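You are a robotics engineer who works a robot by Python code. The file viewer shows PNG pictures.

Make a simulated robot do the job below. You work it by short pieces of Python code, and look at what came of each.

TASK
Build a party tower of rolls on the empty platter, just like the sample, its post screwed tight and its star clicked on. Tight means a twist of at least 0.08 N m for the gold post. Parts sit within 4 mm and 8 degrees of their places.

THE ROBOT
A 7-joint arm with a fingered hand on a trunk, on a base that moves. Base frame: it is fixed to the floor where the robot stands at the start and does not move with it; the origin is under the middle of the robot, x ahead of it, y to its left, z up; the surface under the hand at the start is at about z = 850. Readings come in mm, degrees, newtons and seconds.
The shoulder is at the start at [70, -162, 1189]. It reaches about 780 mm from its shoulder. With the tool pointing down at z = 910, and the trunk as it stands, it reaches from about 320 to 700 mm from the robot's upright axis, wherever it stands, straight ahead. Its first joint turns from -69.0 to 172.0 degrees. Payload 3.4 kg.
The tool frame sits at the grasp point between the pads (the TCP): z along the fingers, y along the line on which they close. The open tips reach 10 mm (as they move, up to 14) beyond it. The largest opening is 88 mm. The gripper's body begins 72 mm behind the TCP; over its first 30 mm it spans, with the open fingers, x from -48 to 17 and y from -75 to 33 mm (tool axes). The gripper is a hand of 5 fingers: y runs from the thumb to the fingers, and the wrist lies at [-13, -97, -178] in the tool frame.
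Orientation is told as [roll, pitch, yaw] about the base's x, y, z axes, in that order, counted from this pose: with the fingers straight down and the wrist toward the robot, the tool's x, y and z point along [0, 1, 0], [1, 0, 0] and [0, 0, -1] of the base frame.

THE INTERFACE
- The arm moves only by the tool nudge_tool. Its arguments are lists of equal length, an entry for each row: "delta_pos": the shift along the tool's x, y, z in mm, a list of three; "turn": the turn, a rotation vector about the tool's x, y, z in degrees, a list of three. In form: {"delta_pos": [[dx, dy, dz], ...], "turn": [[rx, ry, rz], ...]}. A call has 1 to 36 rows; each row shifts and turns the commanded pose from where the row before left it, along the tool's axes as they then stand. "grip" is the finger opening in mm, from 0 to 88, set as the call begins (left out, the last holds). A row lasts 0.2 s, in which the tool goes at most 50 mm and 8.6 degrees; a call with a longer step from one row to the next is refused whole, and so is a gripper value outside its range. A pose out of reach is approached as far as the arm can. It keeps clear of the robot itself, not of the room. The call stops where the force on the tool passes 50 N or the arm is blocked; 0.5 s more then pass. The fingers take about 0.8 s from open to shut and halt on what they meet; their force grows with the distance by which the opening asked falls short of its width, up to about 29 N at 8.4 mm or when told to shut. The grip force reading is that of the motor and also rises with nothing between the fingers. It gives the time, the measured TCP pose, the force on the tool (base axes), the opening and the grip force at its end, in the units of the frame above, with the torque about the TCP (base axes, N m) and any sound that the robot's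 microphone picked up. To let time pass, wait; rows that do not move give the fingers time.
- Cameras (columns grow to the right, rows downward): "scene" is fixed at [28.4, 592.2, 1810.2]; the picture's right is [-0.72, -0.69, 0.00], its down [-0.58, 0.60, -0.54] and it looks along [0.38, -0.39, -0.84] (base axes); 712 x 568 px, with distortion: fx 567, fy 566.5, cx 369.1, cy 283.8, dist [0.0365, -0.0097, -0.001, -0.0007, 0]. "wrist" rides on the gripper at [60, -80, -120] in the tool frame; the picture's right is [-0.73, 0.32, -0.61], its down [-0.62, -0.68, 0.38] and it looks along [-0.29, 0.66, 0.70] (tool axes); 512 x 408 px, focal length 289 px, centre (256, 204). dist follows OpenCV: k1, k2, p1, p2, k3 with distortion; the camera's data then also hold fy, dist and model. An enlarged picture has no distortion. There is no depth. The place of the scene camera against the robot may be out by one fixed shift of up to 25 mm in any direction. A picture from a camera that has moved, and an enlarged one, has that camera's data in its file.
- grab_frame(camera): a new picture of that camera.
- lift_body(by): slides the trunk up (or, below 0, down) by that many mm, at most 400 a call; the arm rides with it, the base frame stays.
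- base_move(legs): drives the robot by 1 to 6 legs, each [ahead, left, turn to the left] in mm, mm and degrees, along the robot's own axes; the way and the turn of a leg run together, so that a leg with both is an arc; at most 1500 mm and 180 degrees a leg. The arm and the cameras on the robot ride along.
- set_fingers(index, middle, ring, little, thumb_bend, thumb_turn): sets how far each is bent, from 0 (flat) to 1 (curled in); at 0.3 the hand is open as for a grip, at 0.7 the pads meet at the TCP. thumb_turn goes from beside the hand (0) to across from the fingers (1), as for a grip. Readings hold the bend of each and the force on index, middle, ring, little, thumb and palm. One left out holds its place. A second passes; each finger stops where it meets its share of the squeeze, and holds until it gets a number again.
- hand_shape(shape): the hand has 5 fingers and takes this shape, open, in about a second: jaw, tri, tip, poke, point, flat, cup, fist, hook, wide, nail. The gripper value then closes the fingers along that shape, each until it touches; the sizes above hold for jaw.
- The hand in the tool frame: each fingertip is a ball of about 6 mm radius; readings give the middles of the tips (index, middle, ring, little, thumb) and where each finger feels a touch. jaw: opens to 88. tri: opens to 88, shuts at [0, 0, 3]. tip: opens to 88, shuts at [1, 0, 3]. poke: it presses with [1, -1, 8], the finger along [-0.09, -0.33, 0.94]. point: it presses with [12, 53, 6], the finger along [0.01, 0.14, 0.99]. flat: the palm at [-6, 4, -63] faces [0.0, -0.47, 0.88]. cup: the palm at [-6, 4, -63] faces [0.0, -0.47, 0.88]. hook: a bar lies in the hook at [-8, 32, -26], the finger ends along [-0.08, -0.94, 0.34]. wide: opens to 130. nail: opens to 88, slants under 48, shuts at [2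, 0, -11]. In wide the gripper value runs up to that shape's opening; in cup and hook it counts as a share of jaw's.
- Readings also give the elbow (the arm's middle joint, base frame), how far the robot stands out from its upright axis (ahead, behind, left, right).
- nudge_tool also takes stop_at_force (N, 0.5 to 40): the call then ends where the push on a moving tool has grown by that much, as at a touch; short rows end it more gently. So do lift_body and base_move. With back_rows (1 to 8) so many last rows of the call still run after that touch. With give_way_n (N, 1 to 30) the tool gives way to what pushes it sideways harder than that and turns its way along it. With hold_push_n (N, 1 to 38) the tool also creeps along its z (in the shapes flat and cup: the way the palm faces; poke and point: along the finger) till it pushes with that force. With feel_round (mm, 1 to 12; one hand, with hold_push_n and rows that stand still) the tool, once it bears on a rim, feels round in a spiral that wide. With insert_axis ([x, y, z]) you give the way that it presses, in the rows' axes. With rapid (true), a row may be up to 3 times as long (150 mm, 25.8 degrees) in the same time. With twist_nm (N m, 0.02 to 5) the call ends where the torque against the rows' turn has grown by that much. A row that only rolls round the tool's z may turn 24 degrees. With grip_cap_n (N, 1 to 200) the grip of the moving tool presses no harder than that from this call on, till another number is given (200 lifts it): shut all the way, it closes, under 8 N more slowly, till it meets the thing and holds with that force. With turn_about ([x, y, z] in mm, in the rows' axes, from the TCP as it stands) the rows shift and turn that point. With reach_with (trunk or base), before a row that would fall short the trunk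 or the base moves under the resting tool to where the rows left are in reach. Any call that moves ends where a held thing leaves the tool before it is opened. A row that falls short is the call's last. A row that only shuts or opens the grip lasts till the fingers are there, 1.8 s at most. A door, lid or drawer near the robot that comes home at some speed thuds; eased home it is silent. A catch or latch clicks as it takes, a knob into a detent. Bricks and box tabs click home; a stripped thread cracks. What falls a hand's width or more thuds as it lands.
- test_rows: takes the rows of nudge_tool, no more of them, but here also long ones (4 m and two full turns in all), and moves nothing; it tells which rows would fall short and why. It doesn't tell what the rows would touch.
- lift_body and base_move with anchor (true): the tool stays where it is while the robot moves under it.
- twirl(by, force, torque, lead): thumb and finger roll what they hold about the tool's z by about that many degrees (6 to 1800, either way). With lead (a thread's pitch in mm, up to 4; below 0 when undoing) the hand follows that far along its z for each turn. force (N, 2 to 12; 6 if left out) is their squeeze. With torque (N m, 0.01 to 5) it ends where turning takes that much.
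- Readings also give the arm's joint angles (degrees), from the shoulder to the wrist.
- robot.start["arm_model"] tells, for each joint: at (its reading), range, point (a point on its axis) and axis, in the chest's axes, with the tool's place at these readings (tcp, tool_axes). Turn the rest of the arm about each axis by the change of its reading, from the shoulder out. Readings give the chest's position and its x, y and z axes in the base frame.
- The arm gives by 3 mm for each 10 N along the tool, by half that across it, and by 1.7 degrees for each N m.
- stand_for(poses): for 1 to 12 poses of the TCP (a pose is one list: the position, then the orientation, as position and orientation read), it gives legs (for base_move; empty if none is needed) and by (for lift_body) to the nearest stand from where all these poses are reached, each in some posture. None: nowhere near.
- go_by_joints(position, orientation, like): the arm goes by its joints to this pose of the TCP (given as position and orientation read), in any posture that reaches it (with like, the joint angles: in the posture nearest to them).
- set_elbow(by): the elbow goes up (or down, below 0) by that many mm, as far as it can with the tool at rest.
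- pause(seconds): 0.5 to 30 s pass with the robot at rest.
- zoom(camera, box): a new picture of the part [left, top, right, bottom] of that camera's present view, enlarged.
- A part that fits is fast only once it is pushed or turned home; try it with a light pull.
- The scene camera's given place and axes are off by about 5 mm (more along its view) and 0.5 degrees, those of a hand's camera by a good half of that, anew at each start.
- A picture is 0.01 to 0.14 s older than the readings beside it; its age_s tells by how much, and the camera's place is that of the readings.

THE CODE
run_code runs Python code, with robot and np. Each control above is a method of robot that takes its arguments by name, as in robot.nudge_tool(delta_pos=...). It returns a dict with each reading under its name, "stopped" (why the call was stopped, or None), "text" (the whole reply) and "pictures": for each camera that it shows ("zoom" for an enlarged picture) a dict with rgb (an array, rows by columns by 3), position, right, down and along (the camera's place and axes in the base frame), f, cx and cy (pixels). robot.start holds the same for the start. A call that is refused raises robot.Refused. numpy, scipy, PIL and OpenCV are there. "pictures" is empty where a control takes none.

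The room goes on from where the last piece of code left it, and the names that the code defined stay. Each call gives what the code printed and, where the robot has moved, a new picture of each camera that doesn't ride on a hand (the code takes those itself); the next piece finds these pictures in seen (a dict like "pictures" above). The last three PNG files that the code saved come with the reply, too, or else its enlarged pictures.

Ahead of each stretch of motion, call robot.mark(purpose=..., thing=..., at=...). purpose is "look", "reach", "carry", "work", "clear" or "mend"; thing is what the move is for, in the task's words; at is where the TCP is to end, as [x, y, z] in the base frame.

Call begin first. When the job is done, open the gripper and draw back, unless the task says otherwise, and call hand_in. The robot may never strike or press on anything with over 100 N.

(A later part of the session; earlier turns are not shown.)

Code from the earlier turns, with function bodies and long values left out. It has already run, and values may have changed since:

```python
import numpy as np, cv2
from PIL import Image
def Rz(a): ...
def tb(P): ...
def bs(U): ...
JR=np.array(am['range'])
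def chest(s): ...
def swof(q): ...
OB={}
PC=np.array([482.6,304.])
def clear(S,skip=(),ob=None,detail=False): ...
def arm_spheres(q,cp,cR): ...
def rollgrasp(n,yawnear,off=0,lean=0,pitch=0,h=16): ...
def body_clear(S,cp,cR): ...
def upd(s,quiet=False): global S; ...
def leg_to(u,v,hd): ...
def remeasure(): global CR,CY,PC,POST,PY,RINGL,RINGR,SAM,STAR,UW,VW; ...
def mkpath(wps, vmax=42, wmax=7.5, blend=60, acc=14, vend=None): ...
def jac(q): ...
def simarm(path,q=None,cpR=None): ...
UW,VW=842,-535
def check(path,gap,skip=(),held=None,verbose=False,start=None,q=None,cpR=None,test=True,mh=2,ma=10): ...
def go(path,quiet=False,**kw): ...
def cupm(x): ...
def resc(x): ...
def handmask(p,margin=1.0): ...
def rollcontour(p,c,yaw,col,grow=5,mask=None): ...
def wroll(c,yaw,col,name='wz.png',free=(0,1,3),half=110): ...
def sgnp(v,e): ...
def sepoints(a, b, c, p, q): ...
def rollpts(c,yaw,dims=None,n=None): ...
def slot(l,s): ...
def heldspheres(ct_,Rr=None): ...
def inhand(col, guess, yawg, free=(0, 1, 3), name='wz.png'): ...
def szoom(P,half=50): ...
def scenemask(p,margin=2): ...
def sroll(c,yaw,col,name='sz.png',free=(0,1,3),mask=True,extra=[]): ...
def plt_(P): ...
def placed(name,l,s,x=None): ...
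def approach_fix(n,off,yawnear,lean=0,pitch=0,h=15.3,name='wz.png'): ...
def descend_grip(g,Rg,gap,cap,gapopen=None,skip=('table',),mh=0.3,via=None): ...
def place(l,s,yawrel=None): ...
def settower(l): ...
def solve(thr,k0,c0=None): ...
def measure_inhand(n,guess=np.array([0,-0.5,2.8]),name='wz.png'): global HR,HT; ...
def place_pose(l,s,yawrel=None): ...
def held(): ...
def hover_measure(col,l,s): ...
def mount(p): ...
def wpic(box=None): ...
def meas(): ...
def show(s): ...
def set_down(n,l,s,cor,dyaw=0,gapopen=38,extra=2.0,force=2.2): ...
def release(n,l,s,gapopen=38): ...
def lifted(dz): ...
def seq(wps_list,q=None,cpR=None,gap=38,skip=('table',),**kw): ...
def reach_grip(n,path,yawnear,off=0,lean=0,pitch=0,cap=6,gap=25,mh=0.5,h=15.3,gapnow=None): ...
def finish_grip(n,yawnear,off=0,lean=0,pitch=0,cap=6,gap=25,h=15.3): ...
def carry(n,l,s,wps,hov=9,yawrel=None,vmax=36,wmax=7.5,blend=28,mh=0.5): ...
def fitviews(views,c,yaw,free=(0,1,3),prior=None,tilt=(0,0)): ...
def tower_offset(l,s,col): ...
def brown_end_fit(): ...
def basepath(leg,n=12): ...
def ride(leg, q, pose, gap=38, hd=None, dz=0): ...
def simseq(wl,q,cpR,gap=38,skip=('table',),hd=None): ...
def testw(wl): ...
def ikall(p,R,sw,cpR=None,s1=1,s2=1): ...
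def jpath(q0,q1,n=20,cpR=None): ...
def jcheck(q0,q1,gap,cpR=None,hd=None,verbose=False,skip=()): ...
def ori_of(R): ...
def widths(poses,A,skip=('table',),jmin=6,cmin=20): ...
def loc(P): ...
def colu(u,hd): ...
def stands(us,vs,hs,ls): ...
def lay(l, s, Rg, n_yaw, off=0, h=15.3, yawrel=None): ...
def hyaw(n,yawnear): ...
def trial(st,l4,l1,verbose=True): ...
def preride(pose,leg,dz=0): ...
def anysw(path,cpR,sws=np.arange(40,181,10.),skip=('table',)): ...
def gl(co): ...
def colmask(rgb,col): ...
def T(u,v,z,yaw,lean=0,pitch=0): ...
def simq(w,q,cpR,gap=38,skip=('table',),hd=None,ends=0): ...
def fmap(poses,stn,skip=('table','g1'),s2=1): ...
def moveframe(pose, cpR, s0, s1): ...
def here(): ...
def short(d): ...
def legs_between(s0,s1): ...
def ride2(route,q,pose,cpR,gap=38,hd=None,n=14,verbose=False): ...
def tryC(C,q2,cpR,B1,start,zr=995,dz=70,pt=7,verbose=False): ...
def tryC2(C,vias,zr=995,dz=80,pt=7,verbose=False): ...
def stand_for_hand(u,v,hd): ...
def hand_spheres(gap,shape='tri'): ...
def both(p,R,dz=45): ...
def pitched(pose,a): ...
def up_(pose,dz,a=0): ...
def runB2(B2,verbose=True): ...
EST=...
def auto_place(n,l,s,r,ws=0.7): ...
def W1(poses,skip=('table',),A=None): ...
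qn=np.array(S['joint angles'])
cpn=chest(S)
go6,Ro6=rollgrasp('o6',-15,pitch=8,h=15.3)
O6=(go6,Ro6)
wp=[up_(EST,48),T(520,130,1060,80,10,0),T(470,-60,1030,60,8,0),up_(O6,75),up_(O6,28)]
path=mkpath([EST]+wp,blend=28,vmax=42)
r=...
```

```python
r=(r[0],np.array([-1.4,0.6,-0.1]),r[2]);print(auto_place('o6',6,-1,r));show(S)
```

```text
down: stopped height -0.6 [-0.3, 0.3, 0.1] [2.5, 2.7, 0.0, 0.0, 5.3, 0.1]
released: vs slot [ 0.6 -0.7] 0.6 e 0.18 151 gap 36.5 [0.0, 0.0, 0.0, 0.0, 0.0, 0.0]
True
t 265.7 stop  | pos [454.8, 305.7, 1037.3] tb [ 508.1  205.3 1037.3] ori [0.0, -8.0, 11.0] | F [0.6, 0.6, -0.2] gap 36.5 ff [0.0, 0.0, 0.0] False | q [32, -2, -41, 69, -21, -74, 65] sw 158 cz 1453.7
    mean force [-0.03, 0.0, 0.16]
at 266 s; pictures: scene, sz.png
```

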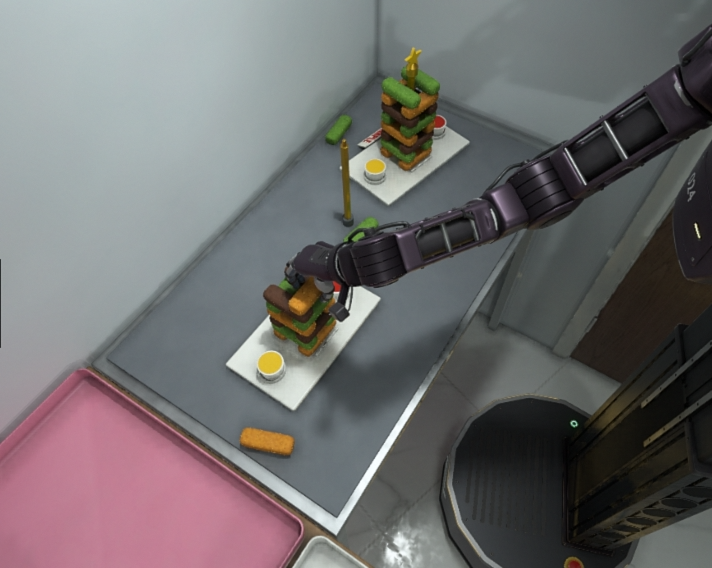

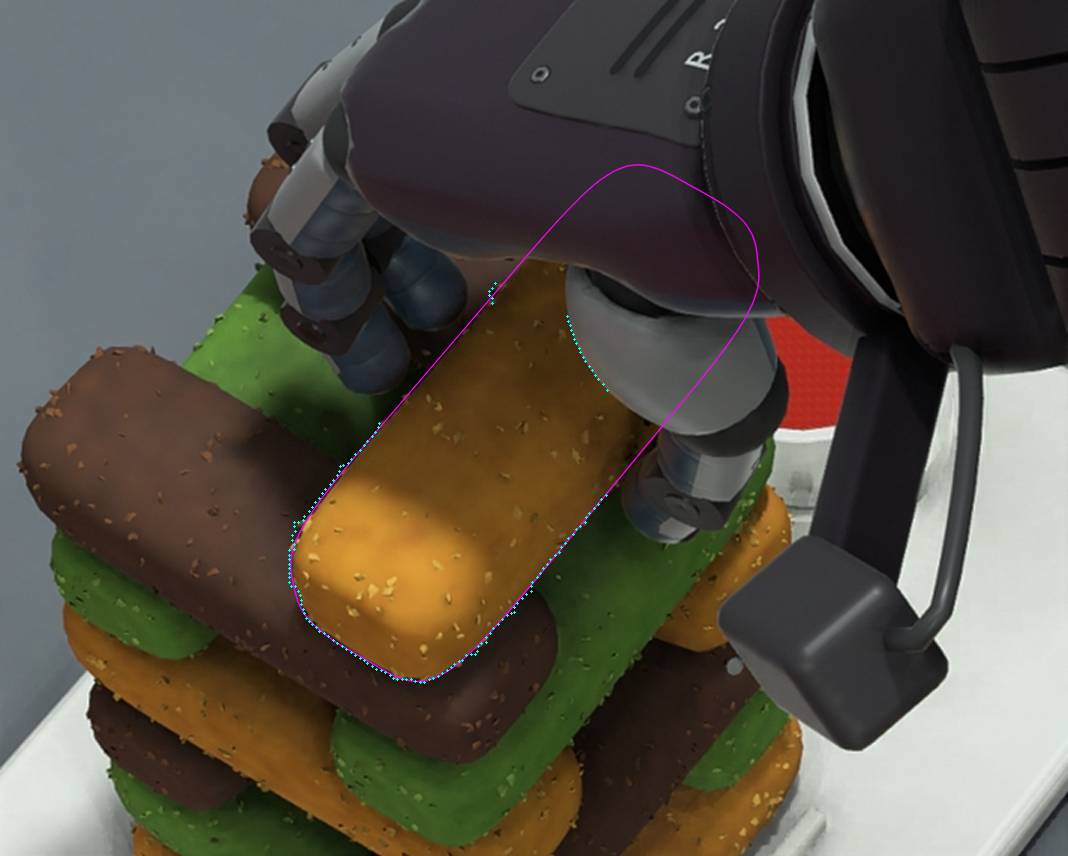

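```python
AS=stands(range(-120,121,20),list(range(-40,171,30)),range(-30,91,15),[262])
OBp=OB.pop('post')
PT=tb(np.array([*POST,0]))[:2];PCt=tb(np.array([*PC,0]))[:2];print(PT,PCt)
yaws=list(range(-30,121,15))
WI=np.array([widths([T(*PCt,z_,yw_) for z_ in (1078,1140,1210,1280)],AS).min(1) for yw_ in yaws]).T
WP=np.array([widths([T(*PT,z_,yw_) for z_ in (1072,1115)],AS).min(1) for yw_ in yaws]).T
OB['post']=OBp
g5_,R5_=rollgrasp('o5',111,pitch=6,h=15.3);L=lay(6,1,R5_,hyaw('o5',111))
w1=W1(both(g5_,R5_,80),('table','o5'));w2=W1([L,up_(L,15),up_(L,42,6)])
scr=np.minimum(np.minimum(w1,w2),np.minimum(WI.max(1),WP.max(1)))*10+WI.max(1)
print(yaws)
for i in np.argsort(-scr)[:10]: print(AS[i],w1[i],w2[i],'ins',WI[i],'pick',WP[i])
print()
scr=np.minimum(WI.max(1),WP.max(1))*10+WI.mean(1)
for i in np.argsort(-scr)[:14]: print(AS[i],w1[i],w2[i],'ins',WI[i],'pick',WP[i])
```

```text
[618.7 -61.7] [537.  205.7]
[-30, -15, 0, 15, 30, 45, 60, 75, 90, 105, 120]
[ 40. 170.  45. 262.] 11 2 ins [0 0 0 0 0 1 2 3 2 1 1] pick [4 4 4 6 5 4 5 5 2 0 0]
[  0. 170.  60. 262.] 10 11 ins [0 0 0 0 0 1 1 2 1 1 1] pick [3 4 4 4 3 3 2 0 0 0 0]
[ 20. 140.  60. 262.] 11 3 ins [0 0 0 0 0 1 1 2 1 1 2] pick [2 3 4 4 3 2 2 1 0 0 0]
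[ 20. 170.  45. 262.] 11 2 ins [0 0 0 0 0 1 2 2 1 1 1] pick [4 6 6 7 7 7 6 3 2 0 0]
[ 20. 110.  60. 262.] 12 2 ins [0 0 0 0 0 1 2 2 2 2 2] pick [1 3 3 4 3 4 3 1 0 0 0]
[ 40. 140.  60. 262.] 11 2 ins [0 0 0 0 0 1 1 2 1 1 2] pick [1 3 3 3 3 2 1 1 0 0 0]
[  0. 140.  60. 262.] 11 3 ins [0 0 0 0 1 1 2 2 1 2 2] pick [2 4 5 4 4 4 2 1 0 0 0]
[ 80. 170.  45. 262.] 12 1 ins [0 0 0 0 0 0 0 2 3 1 0] pick [1 4 4 4 5 4 3 3 3 1 0]
[ 40.  80.  60. 262.] 13 1 ins [0 0 0 0 0 1 1 3 3 2 1] pick [0 2 4 3 3 3 3 2 0 1 0]
[ 60. 170.  45. 262.] 12 1 ins [0 0 0 0 0 0 2 3 2 1 0] pick [2 4 4 5 5 4 3 4 3 0 0]

[100. 140. -15. 262.] 0 4 ins [ 0  0  3  5  8  9 10  8  7  5  4] pick [ 4  7  9 10 10 10  8  7  5  0  0]
[ 20.  50.   0. 262.] 0 10 ins [ 0  1  4  6  7  9 10  9  7  5  0] pick [ 4  6  9 11 11 11  9  8  0  0  0]
[120. 140. -15. 262.] 0 2 ins [ 0  0  2  4  7  9 10  9  7  5  4] pick [ 4  6  9 10 10 10  9  7  5  2  0]
[100.  20.   0. 262.] 0 0 ins [ 0  0  1  4  6  8 10  8  7  7  5] pick [ 2  3  6  8  9 10  9  8  7  5  3]
[  0. 170. -15. 262.] 0 11 ins [ 0  3  6  7  9 10  9  7  5  0  0] pick [14 14 14 14 13  0  0  0  0  0  0]
[ 60. 140. -15. 262.] 0 8 ins [ 0  1  4  6  9 10  8  7  6  5  0] pick [ 5  8 11 11 11 11  9  0  0  0  0]
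[100. 110. -15. 262.] 0 1 ins [ 0  0  1  4  7  9 10  9  7  5  4] pick [ 4  6  9 10 10 10  9  7  5  0  0]
[120. 110. -15. 262.] 0 1 ins [ 0  0  1  3  6  9 10  9  8  5  4] pick [ 3  5  8 10 10 10  9  7  6  3  0]
[-20. 170. -15. 262.] 0 9 ins [ 0  3  6  8  9 10  8  8  0  0  0] pick [14 14 14 14  0  0  0  0  0  0  0]
[ 20.  20.   0. 262.] 0 0 ins [ 0  0  2  6  7  9 10  9  8  0  0] pick [ 4  6  9 11 11 11 10  8  0  0  0]
[  0. 140. -15. 262.] 0 6 ins [ 0  2  5  7  9 10  9  8  0  0  0] pick [14 14 14 14 14  0  0  0  0  0  0]
[-20.  50.   0. 262.] 0 2 ins [ 0  1  4  7  8 10  9  8  0  0  0] pick [ 6  9 14 14 14 13 11  0  0  0  0]
[-80. 110.   0. 262.] 0 0 ins [ 0  5  6  7  9 10  9  0  0  0  0] pick [ 0 14 14  0  0  0  0  0  0  0  0]
[ 40. -10.   0. 262.] 0 0 ins [ 0  0  0  3  6  9 10  9  8  0  0] pick [ 3  5  8 10 11 11 10  8  7  0  0]
at 266 s; pictures: none, as the robot has not moved
```

```python
def routeposes(sa,sb,n=16):
    lg=legs_between(sa,sb);o=[]
    for f in np.linspace(0,1,n+1)[1:]:
        th=np.radians(lg[2])*f;d=np.array(lg[:2])*f
        if abs(th)>1e-4: d=Rz(np.degrees(th)/2)[:2,:2]@d*(2*np.sin(th/2)/th)
        o.append((*(np.array(sa[:2])+Rz(sa[2])[:2,:2]@d),sa[2]+np.degrees(th)))
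    return o
def simanchor(pose,q,cpR,sa,sb,skip=()):
    M=[];ar=[];bd=[];err=0;wb=[]
    for s in routeposes(sa,sb):
        _,c=moveframe(pose,cpR,sa,s);q,e=simarm([pose],q,c)[0];err=max(err,e);M.append(np.sort(np.minimum(q-JR[:,0],JR[:,1]-q))[:2])
        A_=arm_spheres(q,*c);ar.append(clear(A_,skip));bd.append(body_clear(A_[:5],*c))
        wb.append(min(min(s[1]-VW,467-s[1],np.hypot(s[0]-306,s[1]+499)-20,np.hypot(s[0]-306,s[1]-440)-20)-261,286-colu(s[0],s[2])))
    return q,c,dict(n=round(min(wb)),err=round(err,1),M=np.min(M,0).round().tolist(),arm=min(ar)[:2],body=round(min(bd)),q=q.round().astype(int).tolist(),sw=round(swof(q)))
qn=np.array(S['joint angles']);cpn=chest(S);s0=here()
for P1 in [T(480,290,1080,55,0,10),T(440,300,1060,60,0,8)]:
  q1,d1=simq([EST,up_(EST,40,8),P1],qn,cpn);print('P1',short(d1),d1['hand'])
  for B3 in [(0,165,62),(-10,165,68),(10,150,66),(-20,165,60),(10,165,55)]:
    q2,c2,d2=simanchor(P1,q1,cpn,s0,B3)
    for ln in (0,8):
        g5_,R5_=rollgrasp('o5',111,pitch=6,lean=ln,h=15.3);O5=(g5_,R5_);L=lay(6,1,R5_,hyaw('o5',111))
        q3,d3=simq([P1,up_(O5,90),O5],q2,c2,skip=('table','o5'))
        q4,d4=simq([O5,up_(O5,70),T(560,335,1065,40,ln,10),up_((L[0]+bs([5,70,0]),L[1]),30,6),up_(L,24,2),L],q3,c2,gap=29,skip=('table','o5'))
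        print('  ',B3,ln,'anchor',short(d2),'\n      ',short(d3),'\n      ',short(d4))
```

```text
P1 (11, 0.3, [4.0, 22.0], (165.5, 'T6-1'), 130, [43, 8, -55, 73, 25, -49, 18], 137) (3.1, 'T6-1')
   (0, 165, 62) 0 anchor (41, 0.1, [10.0, 21.0], (165.9, 'T6-1'), 164, [-56, 69, 15, 123, 2, -33, 73], 72) 
       (13, 0.3, [12.0, 23.0], (13.5, 'T6-1'), 223, [45, 39, -120, 36, 28, 38, 44], 35) 
       (22, 0.3, [3.0, 30.0], (20.8, 'T6-1'), 219, [-35, 52, 11, 110, 5, -69, 87], 97)
   (0, 165, 62) 8 anchor (41, 0.1, [10.0, 21.0], (165.9, 'T6-1'), 164, [-56, 69, 15, 123, 2, -33, 73], 72) 
       (12, 0.2, [12.0, 23.0], (8.2, 'T6-1'), 235, [40, 45, -104, 48, 24, 24, 32], 50) 
       (22, 0.2, [0.0, 31.0], (15.3, 'T6-1'), 242, [36, 83, -89, 109, 17, -70, 125], 53)
   (-10, 165, 68) 0 anchor (41, 0.2, [1.0, 23.0], (166.1, 'T6-1'), 165, [-65, 59, 27, 121, 8, -29, 63], 74) 
       (13, 0.3, [2.0, 24.0], (10.5, 'T6-1'), 233, [31, 45, -85, 35, -3, 39, 55], 56) 
       (22, 0.2, [7.0, 18.0], (16.9, 'T6-1'), 224, [-47, 53, 19, 109, 7, -64, 93], 88)
   (-10, 165, 68) 8 anchor (41, 0.2, [1.0, 23.0], (166.1, 'T6-1'), 165, [-65, 59, 27, 121, 8, -29, 63], 74) 
       (12, 0.3, [2.0, 24.0], (7.1, 'T6-1'), 244, [26, 50, -79, 48, 1, 26, 43], 60) 
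       (22, 0.3, [0.0, 11.0], (14.0, 'T6-1'), 247, [-47, 80, -3, 108, 15, -68, 119], 57)
   (10, 150, 66) 0 anchor (56, 0.2, [6.0, 20.0], (165.3, 'T6-1'), 164, [-60, 65, 18, 124, 0, -35, 74], 72) 
       (13, 0.3, [7.0, 21.0], (11.6, 'T6-1'), 232, [41, 44, -107, 41, 19, 33, 47], 44) 
       (22, 0.3, [2.0, 25.0], (18.9, 'T6-1'), 216, [-40, 51, 14, 112, 4, -70, 91], 95)
   (10, 150, 66) 8 anchor (56, 0.2, [6.0, 20.0], (165.3, 'T6-1'), 164, [-60, 65, 18, 124, 0, -35, 74], 72) 
       (12, 0.3, [8.0, 21.0], (5.8, 'T6-1'), 241, [34, 48, -92, 52, 16, 21, 35], 56) 
       (22, 0.3, [0.0, 29.0], (13.1, 'T6-1'), 247, [56, 85, -113, 111, 18, -71, 132], 47)
   (-20, 165, 60) 0 anchor (41, 0.1, [17.0, 25.0], (166.6, 'T6-1'), 164, [-49, 72, 10, 119, 6, -30, 70], 73) 
       (13, 2.1, [13.0, 13.0], (14.6, 'T6-1'), 200, [44, 29, -134, 15, 37, 50, 51], 22) 
       (22, 0.3, [5.0, 26.0], (21.3, 'T6-1'), 216, [-28, 52, 8, 106, 7, -67, 83], 101)
   (-20, 165, 60) 8 anchor (41, 0.1, [17.0, 25.0], (166.6, 'T6-1'), 164, [-49, 72, 10, 119, 6, -30, 70], 73) 
       (12, 0.2, [20.0, 27.0], (11.9, 'T6-1'), 224, [45, 39, -117, 38, 32, 32, 33], 40) 
       (22, 0.3, [1.0, 35.0], (18.5, 'T6-1'), 232, [15, 80, -61, 105, 17, -69, 115], 62)
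   (10, 165, 55) 0 anchor (41, 0.3, [21.0, 31.0], (165.6, 'T6-1'), 163, [-31, 71, -8, 123, 5, -37, 67], 79) 
       (13, 0.3, [0.0, 32.0], (15.3, 'T6-1'), 205, [53, 27, -147, 34, 51, 41, 39], 18) 
       (22, 0.3, [0.0, 29.0], (23.5, 'T6-1'), 214, [-21, 54, -4, 111, 4, -72, 88], 101)
   (10, 165, 55) 8 anchor (41, 0.3, [21.0, 31.0], (165.6, 'T6-1'), 163, [-31, 71, -8, 123, 5, -37, 67], 79) 
       (12, 0.3, [12.0, 38.0], (12.0, 'T6-1'), 218, [54, 33, -135, 47, 56, 29, 18], 31) 
       (22, 0.3, [0.0, 31.0], (19.4, 'T6-1'), 102, [-10, 18, 21, 110, -13, -78, 40], 153)
P1 (12, 0.3, [4.0, 22.0], (165.3, 'T6-1'), 130, [41, 7, -58, 74, 26, -49, 17], 136) (3.1, 'T6-1')
   (0, 165, 62) 0 anchor (41, 0.1, [19.0, 20.0], (163.6, 'T6-1'), 160, [-47, 71, 0, 124, -4, -35, 76], 69) 
       (12, 0.2, [20.0, 21.0], (14.3, 'T6-1'), 223, [46, 38, -125, 36, 33, 38, 42], 31) 
       (22, 0.3, [3.0, 30.0], (21.7, 'T6-1'), 197, [-33, 45, 15, 110, 4, -69, 79], 106)
   (0, 165, 62) 8 anchor (41, 0.1, [19.0, 20.0], (163.6, 'T6-1'), 160, [-47, 71, 0, 124, -4, -35, 76], 69) 
       (12, 0.3, [21.0, 22.0], (8.7, 'T6-1'), 235, [41, 45, -107, 48, 28, 25, 30], 47) 
       (22, 0.2, [0.0, 31.0], (15.8, 'T6-1'), 107, [-17, 22, 28, 109, -9, -77, 45], 144)
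   (-10, 165, 68) 0 anchor (41, 0.3, [2.0, 21.0], (163.8, 'T6-1'), 160, [-64, 66, 16, 123, -6, -31, 78], 65) 
       (12, 0.2, [3.0, 22.0], (10.0, 'T6-1'), 233, [30, 45, -81, 35, -7, 39, 57], 59) 
       (22, 0.3, [7.0, 15.0], (16.3, 'T6-1'), 237, [-50, 58, 17, 109, 8, -63, 100], 81)
   (-10, 165, 68) 8 anchor (41, 0.3, [2.0, 21.0], (163.8, 'T6-1'), 160, [-64, 66, 16, 123, -6, -31, 78], 65) 
       (12, 0.3, [3.0, 22.0], (6.4, 'T6-1'), 243, [24, 49, -74, 48, -6, 26, 47], 64) 
       (22, 0.3, [1.0, 28.0], (13.1, 'T6-1'), 250, [-37, 86, -18, 108, 16, -66, 127], 48)
   (10, 150, 66) 0 anchor (56, 0.1, [13.0, 18.0], (162.9, 'T6-1'), 160, [-53, 69, 4, 126, -7, -38, 79], 68) 
       (12, 0.2, [16.0, 20.0], (12.4, 'T6-1'), 232, [42, 43, -112, 41, 24, 34, 44], 41) 
       (22, 0.3, [2.0, 28.0], (19.7, 'T6-1'), 195, [-37, 45, 17, 112, 3, -71, 83], 103)
   (10, 150, 66) 8 anchor (56, 0.1, [13.0, 18.0], (162.9, 'T6-1'), 160, [-53, 69, 4, 126, -7, -38, 79], 68) 
       (12, 0.2, [16.0, 19.0], (6.1, 'T6-1'), 232, [35, 48, -94, 52, 19, 21, 33], 54) 
       (22, 0.3, [0.0, 29.0], (13.4, 'T6-1'), 240, [55, 85, -112, 111, 18, -71, 132], 47)
   (-20, 165, 60) 0 anchor (41, 0.1, [23.0, 26.0], (164.6, 'T6-1'), 160, [-40, 73, -4, 121, 1, -32, 72], 71) 
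       (12, 2.2, [8.0, 13.0], (14.7, 'T6-1'), 200, [44, 29, -139, 15, 42, 50, 50], 17) 
       (22, 0.3, [5.0, 26.0], (21.8, 'T6-1'), 207, [-27, 48, 12, 106, 6, -68, 77], 107)
   (-20, 165, 60) 8 anchor (41, 0.1, [23.0, 26.0], (164.6, 'T6-1'), 160, [-40, 73, -4, 121, 1, -32, 72], 71) 
       (12, 0.2, [25.0, 29.0], (12.5, 'T6-1'), 223, [46, 39, -121, 38, 36, 33, 31], 37) 
       (22, 0.3, [2.0, 35.0], (19.2, 'T6-1'), 102, [-8, 16, 32, 105, -12, -74, 33], 157)
   (10, 165, 55) 0 anchor (41, 0.3, [19.0, 30.0], (163.6, 'T6-1'), 159, [-24, 69, -19, 125, 4, -39, 64], 81) 
       (12, 0.2, [0.0, 32.0], (15.4, 'T6-1'), 205, [53, 27, -147, 34, 52, 41, 39], 18) 
       (22, 0.3, [0.0, 29.0], (23.5, 'T6-1'), 214, [-21, 55, -4, 111, 4, -72, 88], 101)
   (10, 165, 55) 8 anchor (41, 0.3, [19.0, 30.0], (163.6, 'T6-1'), 159, [-24, 69, -19, 125, 4, -39, 64], 81) 
       (12, 0.3, [11.0, 43.0], (12.3, 'T6-1'), 218, [54, 33, -136, 47, 57, 29, 17], 30) 
       (22, 0.3, [0.0, 31.0], (19.6, 'T6-1'), 101, [-10, 18, 21, 110, -14, -78, 40], 153)
at 266 s; pictures: none, as the robot has not moved
```

```python
B3=(-2,163,62);P1=T(440,315,1055,68,0,6)
g5_,R5_=rollgrasp('o5',111,pitch=3,h=15.3);O5=(g5_,R5_);L=lay(6,1,R5_,hyaw('o5',111))
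path=mkpath([EST,up_(EST,42,8),T(465,270,1075,35,0,12),P1],blend=22,vmax=36);ok=check(path,38,skip=('table',));q1=simarm(path)[-1][0]
q2,c2,d2=simanchor(P1,q1,cpn,s0,B3);q3,d3=simq([P1,up_(O5,90),O5],q2,c2,skip=('table','o5'))
q4,d4=simq([O5,up_(O5,70),T(560,345,1065,45,0,10),up_((L[0]+bs([5,70,0]),L[1]),30,8),up_(L,24,3),L],q3,c2,gap=29,skip=('table','o5'))
print(short(d2),short(d3),d3['hand'],short(d4),d4['hand'],sep='\n')
if ok and max(d2['err'],d3['err'],d4['err'])<1:
    robot.mark(purpose='reach',thing='orange roll',at=g5_.round(1).tolist())
    go(path,grip=40)
    if not S['stopped'] and np.linalg.norm(EST[0]-P1[0])<5:
        upd(robot.base_move(legs=[leg_to(*B3)],anchor=True));EST=meas();print(here())
```

```text
13 rows; hand (3.1, 'T6-1', 25, 0) arm (162.1, 'T6-1', 0, 12) held  ikerr 0.3 margins [ 4. 22.] q end [ 46.   5. -61.  66.  38. -46.   4.] sw 133
(43, 0.1, [24.0, 29.0], (154.4, 'T6-1'), 160, [-37, 76, -10, 120, 3, -29, 69], 67)
(11, 0.3, [2.0, 34.0], (27.1, 'T6-1'), 221, [53, 35, -145, 38, 52, 39, 39], 15)
(17.5, 'tray')
(22, 0.3, [2.0, 30.0], (34.8, 'T6-1'), 208, [-32, 48, 14, 109, 9, -69, 79], 104)
(13.5, 'T5-1')
t 269.0 stop  | pos [365.6, 398.3, 1055.7] tb [ 439.9  314.4 1055.7] ori [0.1, -6.0, 80.1] | F [-1.4, 0.3, -0.4] gap 38.9 ff [0.0, 0.1, 0.0] False | q [45, 4, -60, 65, 38, -46, 3] sw 134 cz 1454.2
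   err [ 0.1 -1.5 -0.2] [-0.0, 0.2, 0.18]
t 275.2 stop  | pos [365.0, 393.8, 1054.4] tb [ 438.4  310.1 1054.4] ori [0.2, -5.9, 79.4] | F [0.5, -0.3, -0.8] gap 38.7 ff [0.1, 0.1, 0.0] False | q [-37, 75, -9, 121, 4, -30, 68] sw 69 cz 1453.7
(np.float64(-2.1301673492920763), np.float64(166.41569152896614), 61.4)
at 275 s; pictures: scene
```

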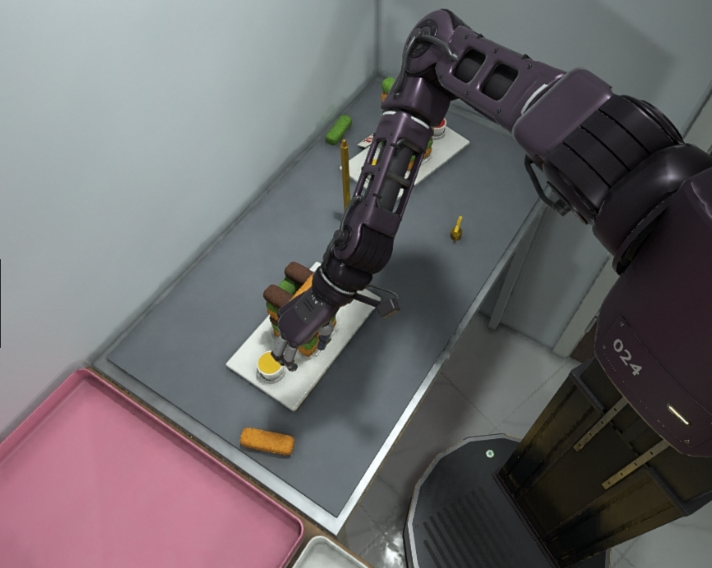

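```python
wp=[up_(O5,95),up_(O5,28)];path=mkpath([EST]+wp,blend=30,vmax=32)
testw(wp+[O5,up_(O5,70),T(560,345,1065,45,0,10),up_((L[0]+bs([5,70,0]),L[1]),30,8),up_(L,24,3),L]);print(anysw(path+[O5],chest(S),np.arange(0,101,10.)))
print(reach_grip('o5',path,111,pitch=3))
```

```text
every row is in reach
(11.6, 'T6-1', 0, 10, np.float64(100.0))
13 rows; hand (3.4, 'o5', 25, 12) arm (12.6, 'T6-1', 0, 12) held  ikerr 0.3 margins [25. 35.] q end [  29.   38.  -59.   37.  130.  -38. -102.] sw 89
t 277.9 stop  | pos [374.0, 504.8, 903.8] tb [470.1 416.8 903.8] ori [0.1, -2.9, 123.0] | F [-0.2, 1.7, -0.6] gap 39.0 ff [0.1, 0.1, 0.0] False | q [28, 45, -60, 51, 124, -35, -91] sw 87 cz 1455.3
   err [3.2 1.2 0.5] [-0.09, 0.11, -0.04]
wrist sees o5 off by (tool) [ 2.2 -0.5 -0. ] yaw 0.1 e 0.15 172
4 rows; hand (3.6, 'o5', 25, 2) arm (11.7, 'T6-1', 0, 3) held  ikerr 0.2 margins [36. 37.] q end [  27.   38.  -56.   38.  127.  -39. -101.] sw 92
t 280.9 stop  | pos [369.6, 503.5, 876.8] tb [465.5 416.5 876.8] ori [0.1, -2.9, 123.0] | F [0.3, -0.2, 0.1] gap 28.0 ff [2.6, 3.0, 5.6] False | q [27, 38, -56, 39, 126, -38, -100] sw 92 cz 1455.3
    mean force [-0.07, -0.13, -0.1]
    touch [[6.6, 15.0, 2.9], [-7.0, 15.4, 3.0], None, None, [-0.4, -15.4, 2.7]]
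in hand [ 0.  -0.4  3.5] yaw 0.0 e 0.15 110
True
at 281 s; pictures: scene, wz.png
```

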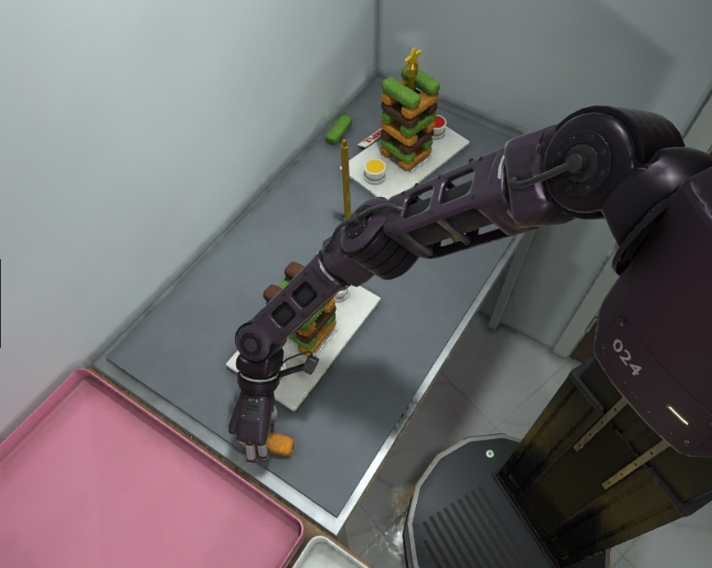

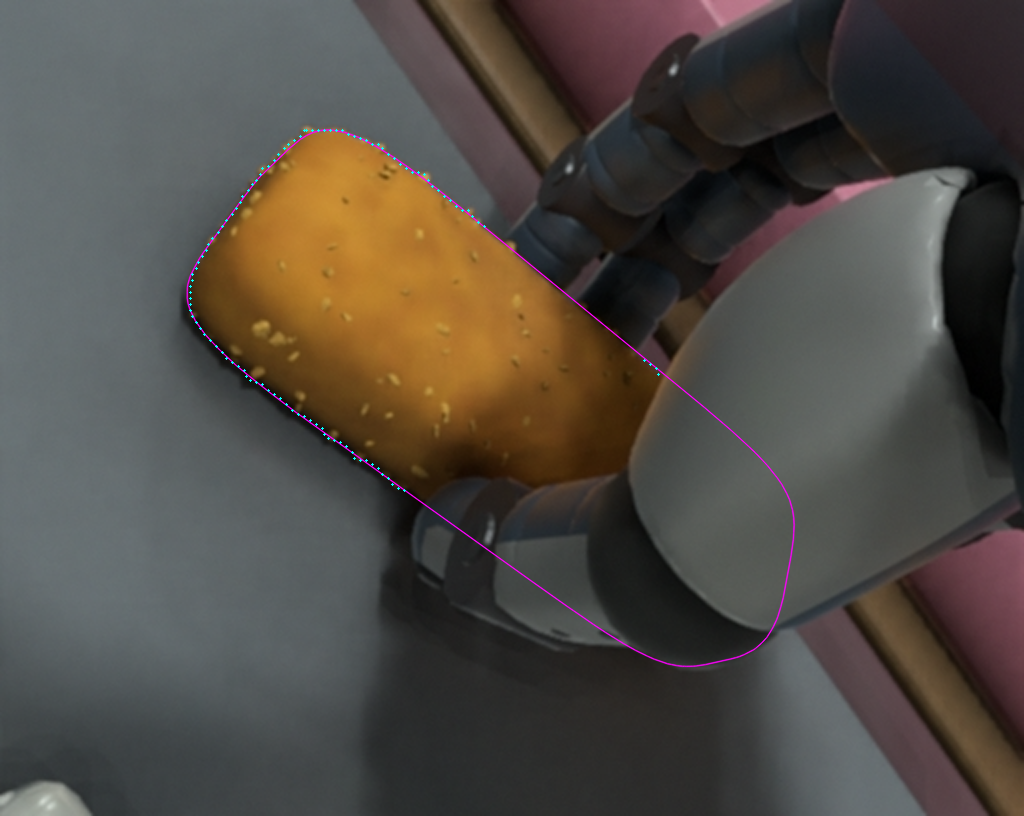

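```python
r=carry('o5',6,1,lambda pp,Rp:[lifted(105),T(555,350,1066,50,0,10),up_((pp+bs([4,70,0]),Rp),32,8),up_((pp,Rp),26,3)],blend=30,vmax=40);print(r)
```

```text
26 rows; hand (14.4, 'T6-1', 26, 25) arm (15.4, 'T6-1', 0, 0) held [(1.3, 'T5+1', 16, 25), (9.3, 'T5+1', 16, 24)] ikerr 0.3 margins [ 3. 29.] q end [-35.  61.   5. 109.  12. -67.  95.] sw 87
t 286.6 stop  | pos [512.2, 316.8, 1049.3] tb [ 566.5  204.4 1049.3] ori [0.3, -3.3, 10.8] | F [0.2, 0.7, -0.7] gap 26.9 ff [2.6, 3.1, 5.7] False | q [-38, 76, -4, 112, 14, -65, 112] sw 68 cz 1454.6
    touch [[7.2, 15.8, 3.1], [-6.7, 15.8, 2.9], None, None, [-0.1, -15.3, 3.2]]
   err [ 0.2 -0.4  1.4] [0.19, -0.32, 0.25]
vs slot: kin [0.1, -0.3, 0.1] wrist [-0.4, 0.3, -0.5] 0.17 113 tilt -0.8 scene [1.8, -1.9, -0.9] 0.14 104 height 9.9
(array([ 0.1, -0.3,  0.1]), array([-0.4,  0.3, -0.5]), array([ 1.8, -1.9, -0.9]))
at 287 s; pictures: scene, wz.png, sz.png
```

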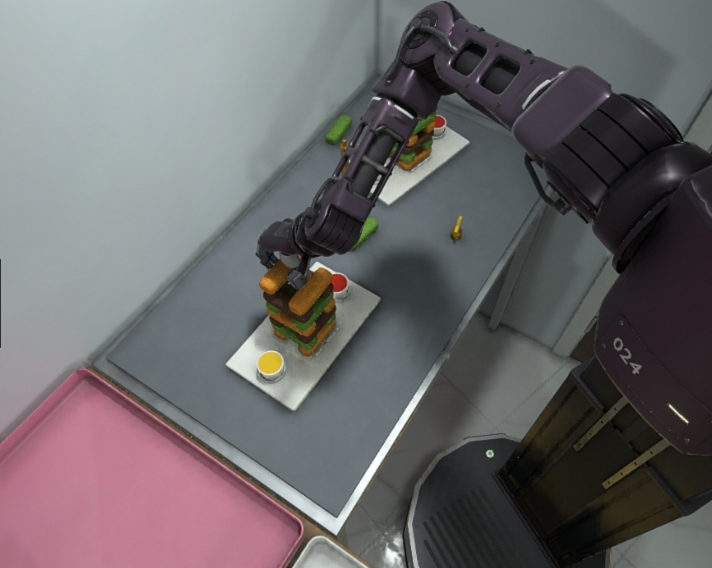

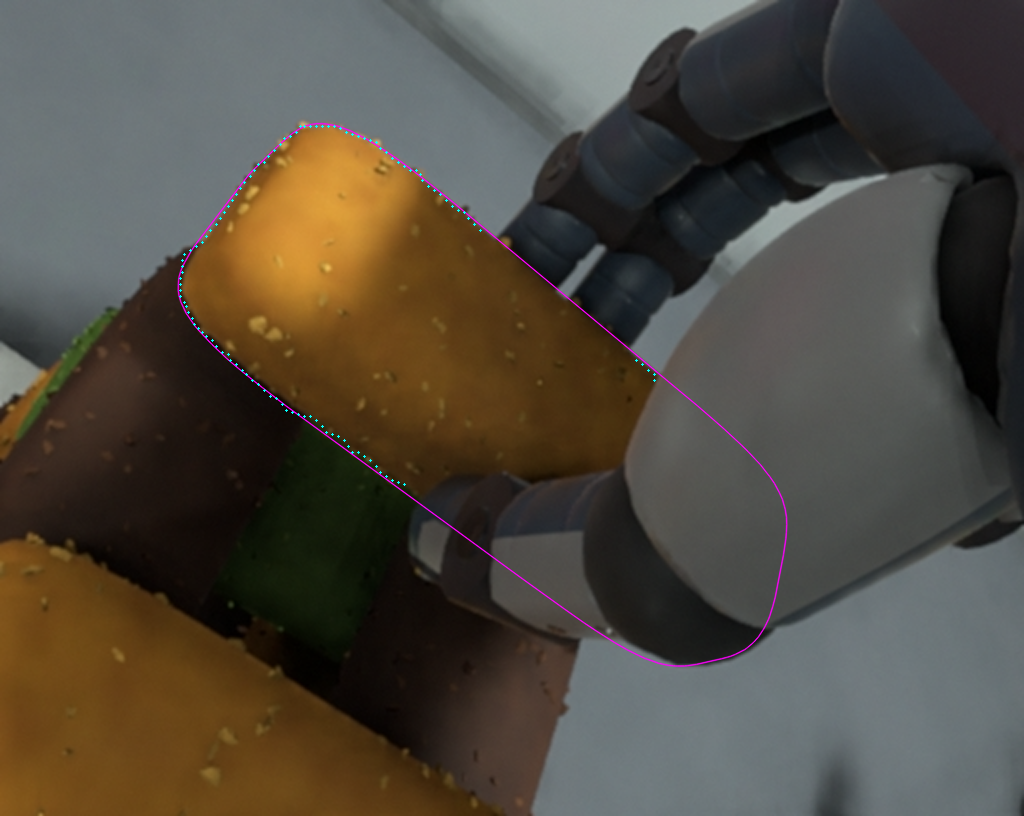

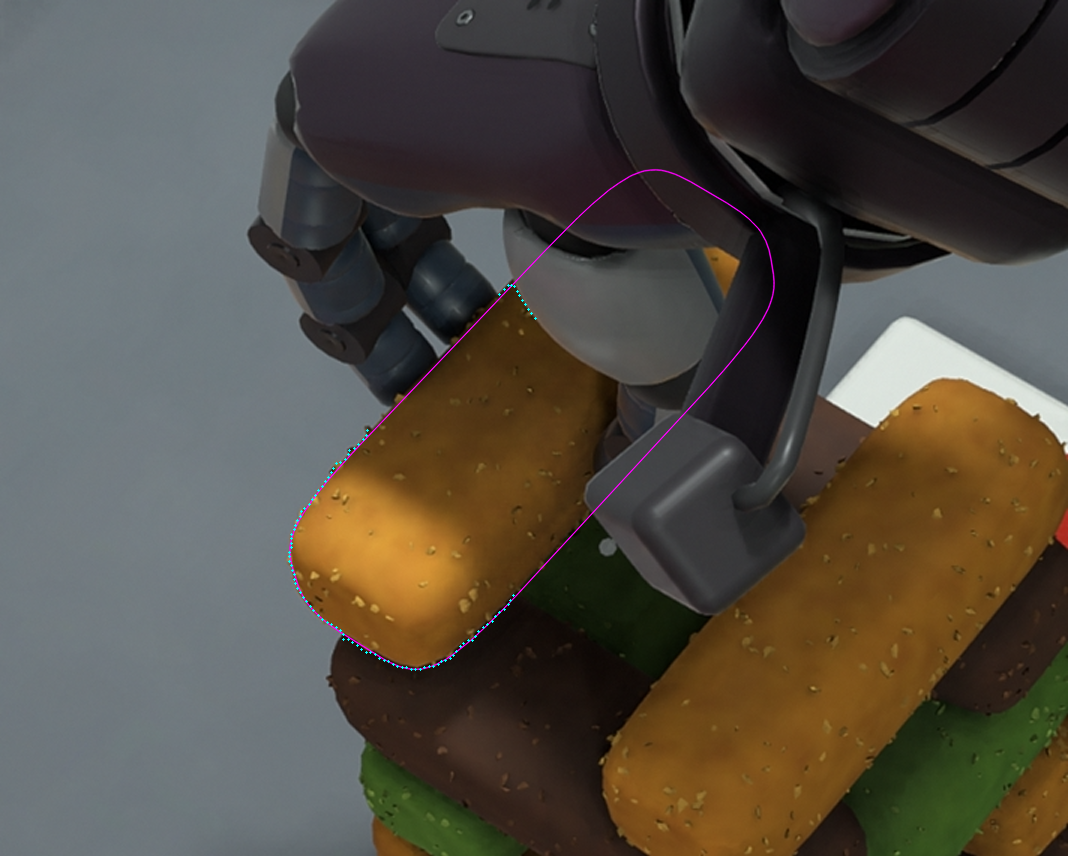

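```python
print(auto_place('o5',6,1,r));show(S)
```

```text
down: stopped height -0.2 [0.0, 0.3, -0.2] [2.8, 3.0, 0.0, 0.1, 5.8, 0.1]
released: vs slot [-0.7  1.4] -0.4 e 0.13 123 gap 38.2 [0.1, 0.0, 0.0, 0.0, 0.0, 0.0]
True
t 290.1 stop  | pos [511.3, 317.5, 1040.0] tb [ 565.8  205.2 1040. ] ori [0.2, -3.2, 11.2] | F [-0.3, -0.2, -0.5] gap 38.2 ff [0.1, 0.0, 0.0] False | q [-34, 73, -7, 110, 13, -64, 110] sw 71 cz 1454.6
    mean force [-0.02, 0.03, 0.01]
at 290 s; pictures: scene, sz.png
```

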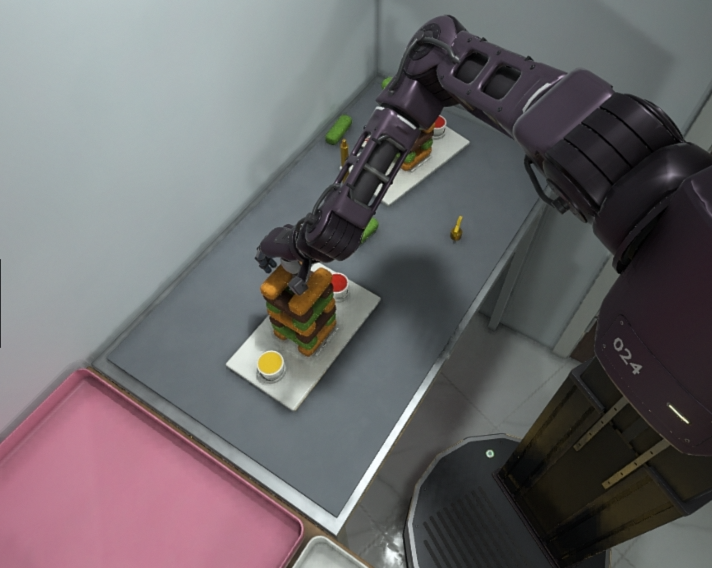

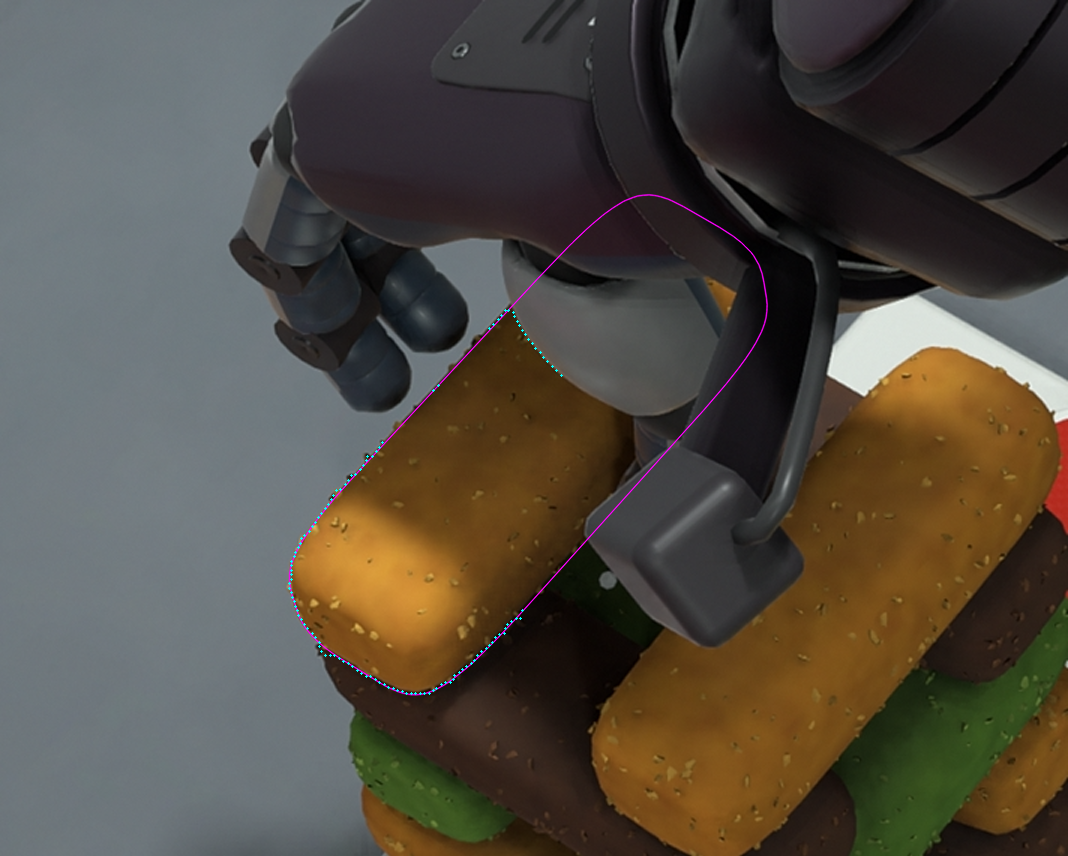

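```python
OB['T6+1']=OB['T6+1'];OBp=OB.pop('post')
AS=stands(range(-40,201,20),list(range(-40,171,30)),range(-30,46,10),[262])
yaws=list(range(-15,106,15))
WI=np.array([widths([T(*PCt,z_,yw_) for z_ in (1080,1140,1210,1285)],AS).min(1) for yw_ in yaws]).T
WP=np.array([widths([T(*PT,z_,yw_) for z_ in (1072,1120)],AS).min(1) for yw_ in yaws]).T
G4=rollgrasp('g4',-8,off=22,lean=20,h=15.3);w4=W1(both(*G4,80),('table','g4'))
L8=lay(7,-1,G4[1],hyaw('g4',-8),off=22);w8=W1(both(*L8,45))
St=tb(np.array([*STAR,0]))[:2]
wsp=W1([T(*St,z_,13) for z_ in (900,980)],('table','star'));wsi=W1([T(*PCt,z_,0) for z_ in (1130,1165)]);wsi2=W1([T(*PCt,z_,90) for z_ in (1130,1165)])
OB['post']=OBp
scr=np.minimum(np.minimum(w4,w8),np.minimum(WI.max(1),WP.max(1)))*10+WI.mean(1)+np.minimum(wsp,wsi)*2
print(yaws)
for i in np.argsort(-scr)[:16]: print(AS[i],'g4',w4[i],w8[i],'star',wsp[i],wsi[i],wsi2[i],'ins',WI[i],'pick',WP[i])
```

```text
[-15, 0, 15, 30, 45, 60, 75, 90, 105]
[ 80. 170. -20. 262.] g4 13 10 star 13 3 8 ins [ 1  4  6  8 10  9  7  6  5] pick [ 8 11 11 11 10  8  0  0  0]
[120. 170. -20. 262.] g4 13 10 star 12 2 8 ins [ 0  3  5  8  9 10  9  7  5] pick [ 7  9 10 10 10  8  6  4  0]
[140. 170. -20. 262.] g4 13 10 star 12 2 8 ins [ 0  1  4  7  9 10  9  8  5] pick [ 7  9 10 10  9  8  6  5  0]
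[100. 110. -10. 262.] g4 10 10 star 13 2 8 ins [ 0  2  4  7  9 10  8  7  5] pick [ 6  8  9 10 10  9  7  5  3]
[120. 140. -20. 262.] g4 13 10 star 13 1 8 ins [ 0  1  4  7  9 10  9  8  5] pick [ 6  9 10 10 10  8  7  5  0]
[100. 140. -20. 262.] g4 13 10 star 13 1 8 ins [ 0  1  4  7  9 10  8  7  5] pick [ 7  9 10 10 10  8  7  0  0]
[140. 140. -20. 262.] g4 13 10 star 13 0 8 ins [ 0  0  3  6  9 10  9  8  5] pick [ 6  8  9 10  9  9  7  5  3]
[100. 170. -10. 262.] g4 13 10 star 13 4 8 ins [2 4 6 8 8 9 8 7 5] pick [ 7  9 10 10  9  8  6  4  0]
[ 60.  80.   0. 262.] g4 13 11 star 15 4 9 ins [2 4 6 7 8 9 8 7 5] pick [ 5  8 10 10 10  9  7  6  2]
[ 40.  80.   0. 262.] g4 13 11 star 14 4 9 ins [2 4 6 7 8 9 8 7 5] pick [ 6  9 10 10 10  9  7  5  0]
[ 80. 140. -10. 262.] g4 13 10 star 13 4 8 ins [1 4 6 8 8 9 8 7 5] pick [ 7  9 10 10 10  8  7  4  0]
[100. 140. -10. 262.] g4 13 10 star 14 3 8 ins [1 3 6 7 9 9 8 7 5] pick [ 6  9 10 10  9  9  7  5  0]
[ 60. 110. -10. 262.] g4 13 11 star 14 3 9 ins [1 4 5 8 9 9 7 7 5] pick [ 7  9 11 11 10  8  7  0  0]
[100. 170. -20. 262.] g4 13 10 star 13 3 8 ins [1 3 5 8 9 9 7 7 5] pick [ 8 10 10 10 10  8  6  0  0]
[ 80. 110. -10. 262.] g4 13 11 star 14 3 8 ins [0 3 5 8 9 9 8 7 5] pick [ 6  9 10 10 10  9  7  5  0]
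[ 60.  50.   0. 262.] g4 9 11 star 12 3 9 ins [0 3 6 8 8 9 8 7 5] pick [ 5  7  9 10 10  9  7  6  3]
at 290 s; pictures: none, as the robot has not moved
```

```python
qn=np.array(S['joint angles']);cpn=chest(S);s0=here();B4=(50,105,0)
for P2 in [T(600,100,1110,20,0,15),T(610,60,1120,25,0,15),T(590,140,1095,25,0,12),T(620,20,1135,25,0,15)]:
    q1,d1=simq([EST,up_(EST,42,8),P2],qn,cpn);print('P2',tb(P2[0]),short(d1),d1['hand'])
    q2,c2,d2=simanchor(P2,q1,cpn,s0,B4);print('   anchor',short(d2))
    for yp in (10,30,50):
        q3,d3=simq([P2,T(*PT,1130,yp),T(*PT,1075,yp)],q2,c2,gap=24,skip=('table','post'))
        q4,d4=simq([T(*PT,1075,yp),T(*PT,1130,yp),T(560,60,1280,45),T(*PCt,1285,45),T(*PCt,1085,45)],q3,c2,gap=12,skip=('table','post'))
        print('     ',yp,short(d3),'\n         ',short(d4))
```

```text
P2 [ 600.  100. 1110.] (7, 0.0, [1.0, 16.0], (158.9, 'T6-1'), 201, [-65, 44, 45, 110, 19, -31, 57], 86) (4.1, 'T6+1')
   anchor (42, 0.3, [5.0, 29.0], (188.2, 'post'), 173, [31, 19, -45, 98, 11, -60, 31], 140)
      10 (8, 0.2, [12.0, 43.0], (184.7, 'sstar'), 176, [34, 32, -39, 86, 31, -62, 22], 130) 
          (19, 0.3, [0.0, 36.0], (188.1, 'sstar'), 177, [52, 15, -76, 89, 37, -58, 29], 117)
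      30 (8, 0.3, [20.0, 44.0], (159.6, 'sstar'), 177, [39, 36, -45, 80, 52, -54, -3], 122) 
          (19, 0.2, [0.0, 37.0], (163.8, 'sstar'), 177, [52, 15, -76, 89, 37, -58, 29], 117)
      50 (9, 0.1, [22.0, 44.0], (136.7, 'sstar'), 178, [45, 36, -49, 70, 74, -55, -34], 118) 
          (19, 0.2, [0.0, 37.0], (141.7, 'sstar'), 178, [52, 15, -76, 89, 37, -58, 29], 117)
P2 [ 610.   60. 1120.] (8, 0.1, [0.0, 17.0], (159.2, 'T6-1'), 186, [-66, 40, 52, 103, 49, -24, 22], 89) (4.2, 'T6+1')
   anchor (42, 0.3, [5.0, 33.0], (178.4, 'post'), 180, [29, 22, -36, 98, 22, -57, 15], 142)
      10 (7, 0.2, [10.0, 45.0], (186.5, 'sstar'), 182, [31, 28, -31, 86, 28, -65, 17], 138) 
          (19, 0.2, [0.0, 36.0], (189.6, 'T6-1'), 178, [52, 15, -76, 89, 37, -58, 29], 117)
      30 (7, 0.3, [16.0, 46.0], (160.6, 'sstar'), 184, [35, 32, -36, 80, 48, -59, -8], 130) 
          (19, 0.2, [0.0, 37.0], (164.5, 'sstar'), 178, [52, 15, -76, 89, 37, -58, 29], 117)
      50 (8, 0.2, [18.0, 46.0], (137.0, 'sstar'), 185, [41, 33, -40, 70, 68, -60, -36], 126) 
          (19, 0.2, [0.0, 37.0], (141.7, 'sstar'), 177, [52, 15, -76, 89, 37, -58, 29], 117)
P2 [ 590.  140. 1095.] (7, 0.0, [1.0, 17.0], (159.5, 'T6-1'), 222, [-65, 51, 39, 110, 17, -32, 62], 82) (4.3, 'T6+1')
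   anchor (42, 0.3, [6.0, 30.0], (190.0, 'post'), 165, [33, 15, -50, 94, 13, -59, 30], 140)
      10 (10, 0.2, [12.0, 40.0], (184.3, 'sstar'), 167, [35, 32, -40, 86, 31, -62, 24], 128) 
          (19, 0.2, [0.0, 36.0], (187.8, 'sstar'), 178, [52, 15, -76, 89, 37, -58, 29], 117)
      30 (10, 0.2, [20.0, 40.0], (159.5, 'sstar'), 168, [40, 36, -46, 80, 53, -54, -2], 121) 
          (19, 0.2, [0.0, 37.0], (163.7, 'sstar'), 178, [52, 15, -76, 89, 37, -58, 29], 117)
      50 (10, 0.3, [22.0, 40.0], (136.7, 'sstar'), 169, [46, 36, -50, 70, 74, -55, -34], 117) 
          (19, 0.2, [0.0, 37.0], (141.7, 'sstar'), 177, [52, 15, -76, 89, 37, -58, 29], 117)
P2 [ 620.   20. 1135.] (9, 0.1, [0.0, 16.0], (159.5, 'T6-1'), 179, [-66, 38, 59, 98, 70, -26, -1], 92) (4.3, 'T6+1')
   anchor (42, 0.0, [4.0, 36.0], (182.0, 'post'), 188, [29, 26, -32, 98, 29, -58, 10], 141)
      10 (7, 0.2, [9.0, 46.0], (186.9, 'sstar'), 192, [30, 27, -30, 86, 27, -66, 16], 139) 
          (19, 0.3, [0.0, 36.0], (189.5, 'T6-1'), 177, [52, 15, -76, 89, 37, -58, 29], 117)
      30 (6, 0.2, [16.0, 47.0], (160.9, 'sstar'), 195, [35, 31, -34, 80, 48, -60, -9], 132) 
          (19, 0.2, [0.0, 37.0], (164.8, 'sstar'), 177, [52, 15, -76, 89, 37, -58, 29], 117)
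      50 (8, 0.1, [16.0, 47.0], (137.1, 'sstar'), 194, [41, 32, -38, 70, 67, -61, -37], 128) 
          (19, 0.2, [0.0, 37.0], (141.8, 'sstar'), 177, [52, 15, -76, 89, 37, -58, 29], 117)
at 290 s; pictures: none, as the robot has not moved
```

```python
P2=T(583,165,1098,22,0,12)
path=mkpath([EST,up_(EST,42,6),P2],blend=20,vmax=30);ok=check(path,38,skip=('table',));q1=simarm(path)[-1][0]
q2,c2,d2=simanchor(P2,q1,cpn,s0,B4);print(short(d2))
if ok and d2['err']<1:
    robot.mark(purpose='reach',thing='gold post',at=[*POST.round(1).tolist(),1075.0])
    go(path)
    if not S['stopped'] and np.linalg.norm(EST[0]-P2[0])<5:
        upd(robot.base_move(legs=[leg_to(*B4)],anchor=True));EST=meas();print(here())
        if EST[0][2]>1085:
            upd(robot.hand_shape(shape='tip'));print(S['fingertips'],S['bend'])
            p=wpic();Image.fromarray(cv2.resize(p['rgb'],None,fx=2,fy=2,interpolation=cv2.INTER_CUBIC)).save('w.png')
            p=szoom(EST[0],60);Image.fromarray(cv2.resize(p['rgb'],None,fx=1.5,fy=1.5,interpolation=cv2.INTER_CUBIC)).save('sz.png')
```

```text
7 rows; hand (4.0, 'T6+1', 14, 0) arm (159.3, 'T6-1', 0, 0) held  ikerr 0.1 margins [ 1. 15.] q end [-65.  56.  35. 114.   9. -40.  77.] sw 79
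(42, 0.3, [6.0, 27.0], (183.4, 'T6-1'), 158, [35, 12, -54, 93, 8, -63, 37], 140)
t 292.4 stop  | pos [534.5, 281.9, 1095.6] tb [ 581.1  165.6 1095.6] ori [0.1, -11.9, 33.8] | F [0.0, -0.5, -0.3] gap 38.3 ff [0.0, 0.0, 0.1] False | q [-68, 58, 36, 115, 6, -40, 81] sw 76 cz 1453.9
   err [-2.6  0.8 -2.3] [0.09, 0.09, -0.08]
t 294.6 stop  | pos [535.4, 281.3, 1094.9] tb [ 581.9  164.9 1094.9] ori [0.0, -12.1, 34.0] | F [-0.4, -0.7, 0.4] gap 38.3 ff [0.0, 0.1, 0.0] False | q [-43, 71, 10, 117, 5, -48, 84] sw 79 cz 1453.1
    cut short leg 1
(np.float64(8.523925125302373), np.float64(157.32336984840566), 50.0)
t 295.5 stop  | pos [535.2, 280.9, 1095.1] tb [ 581.6  164.5 1095.1] ori [0.0, -12.1, 34.0] | F [-0.7, 0.0, -0.9] gap 82.4 ff [0.0, 0.0, 0.0] False | q [-43, 71, 10, 117, 5, -48, 84] sw 79 cz 1452.7
[[0.0, 47.7, 1.5], [-6.9, -2.8, -36.1], [-20.7, -5.7, -46.3], [-31.5, -6.4, -52.0], [-0.1, -49.4, 1.0]] [0.31, 0.9, 0.95, 0.96, 0.33, 0.98]
at 295 s; pictures: scene, w.png, sz.png
```

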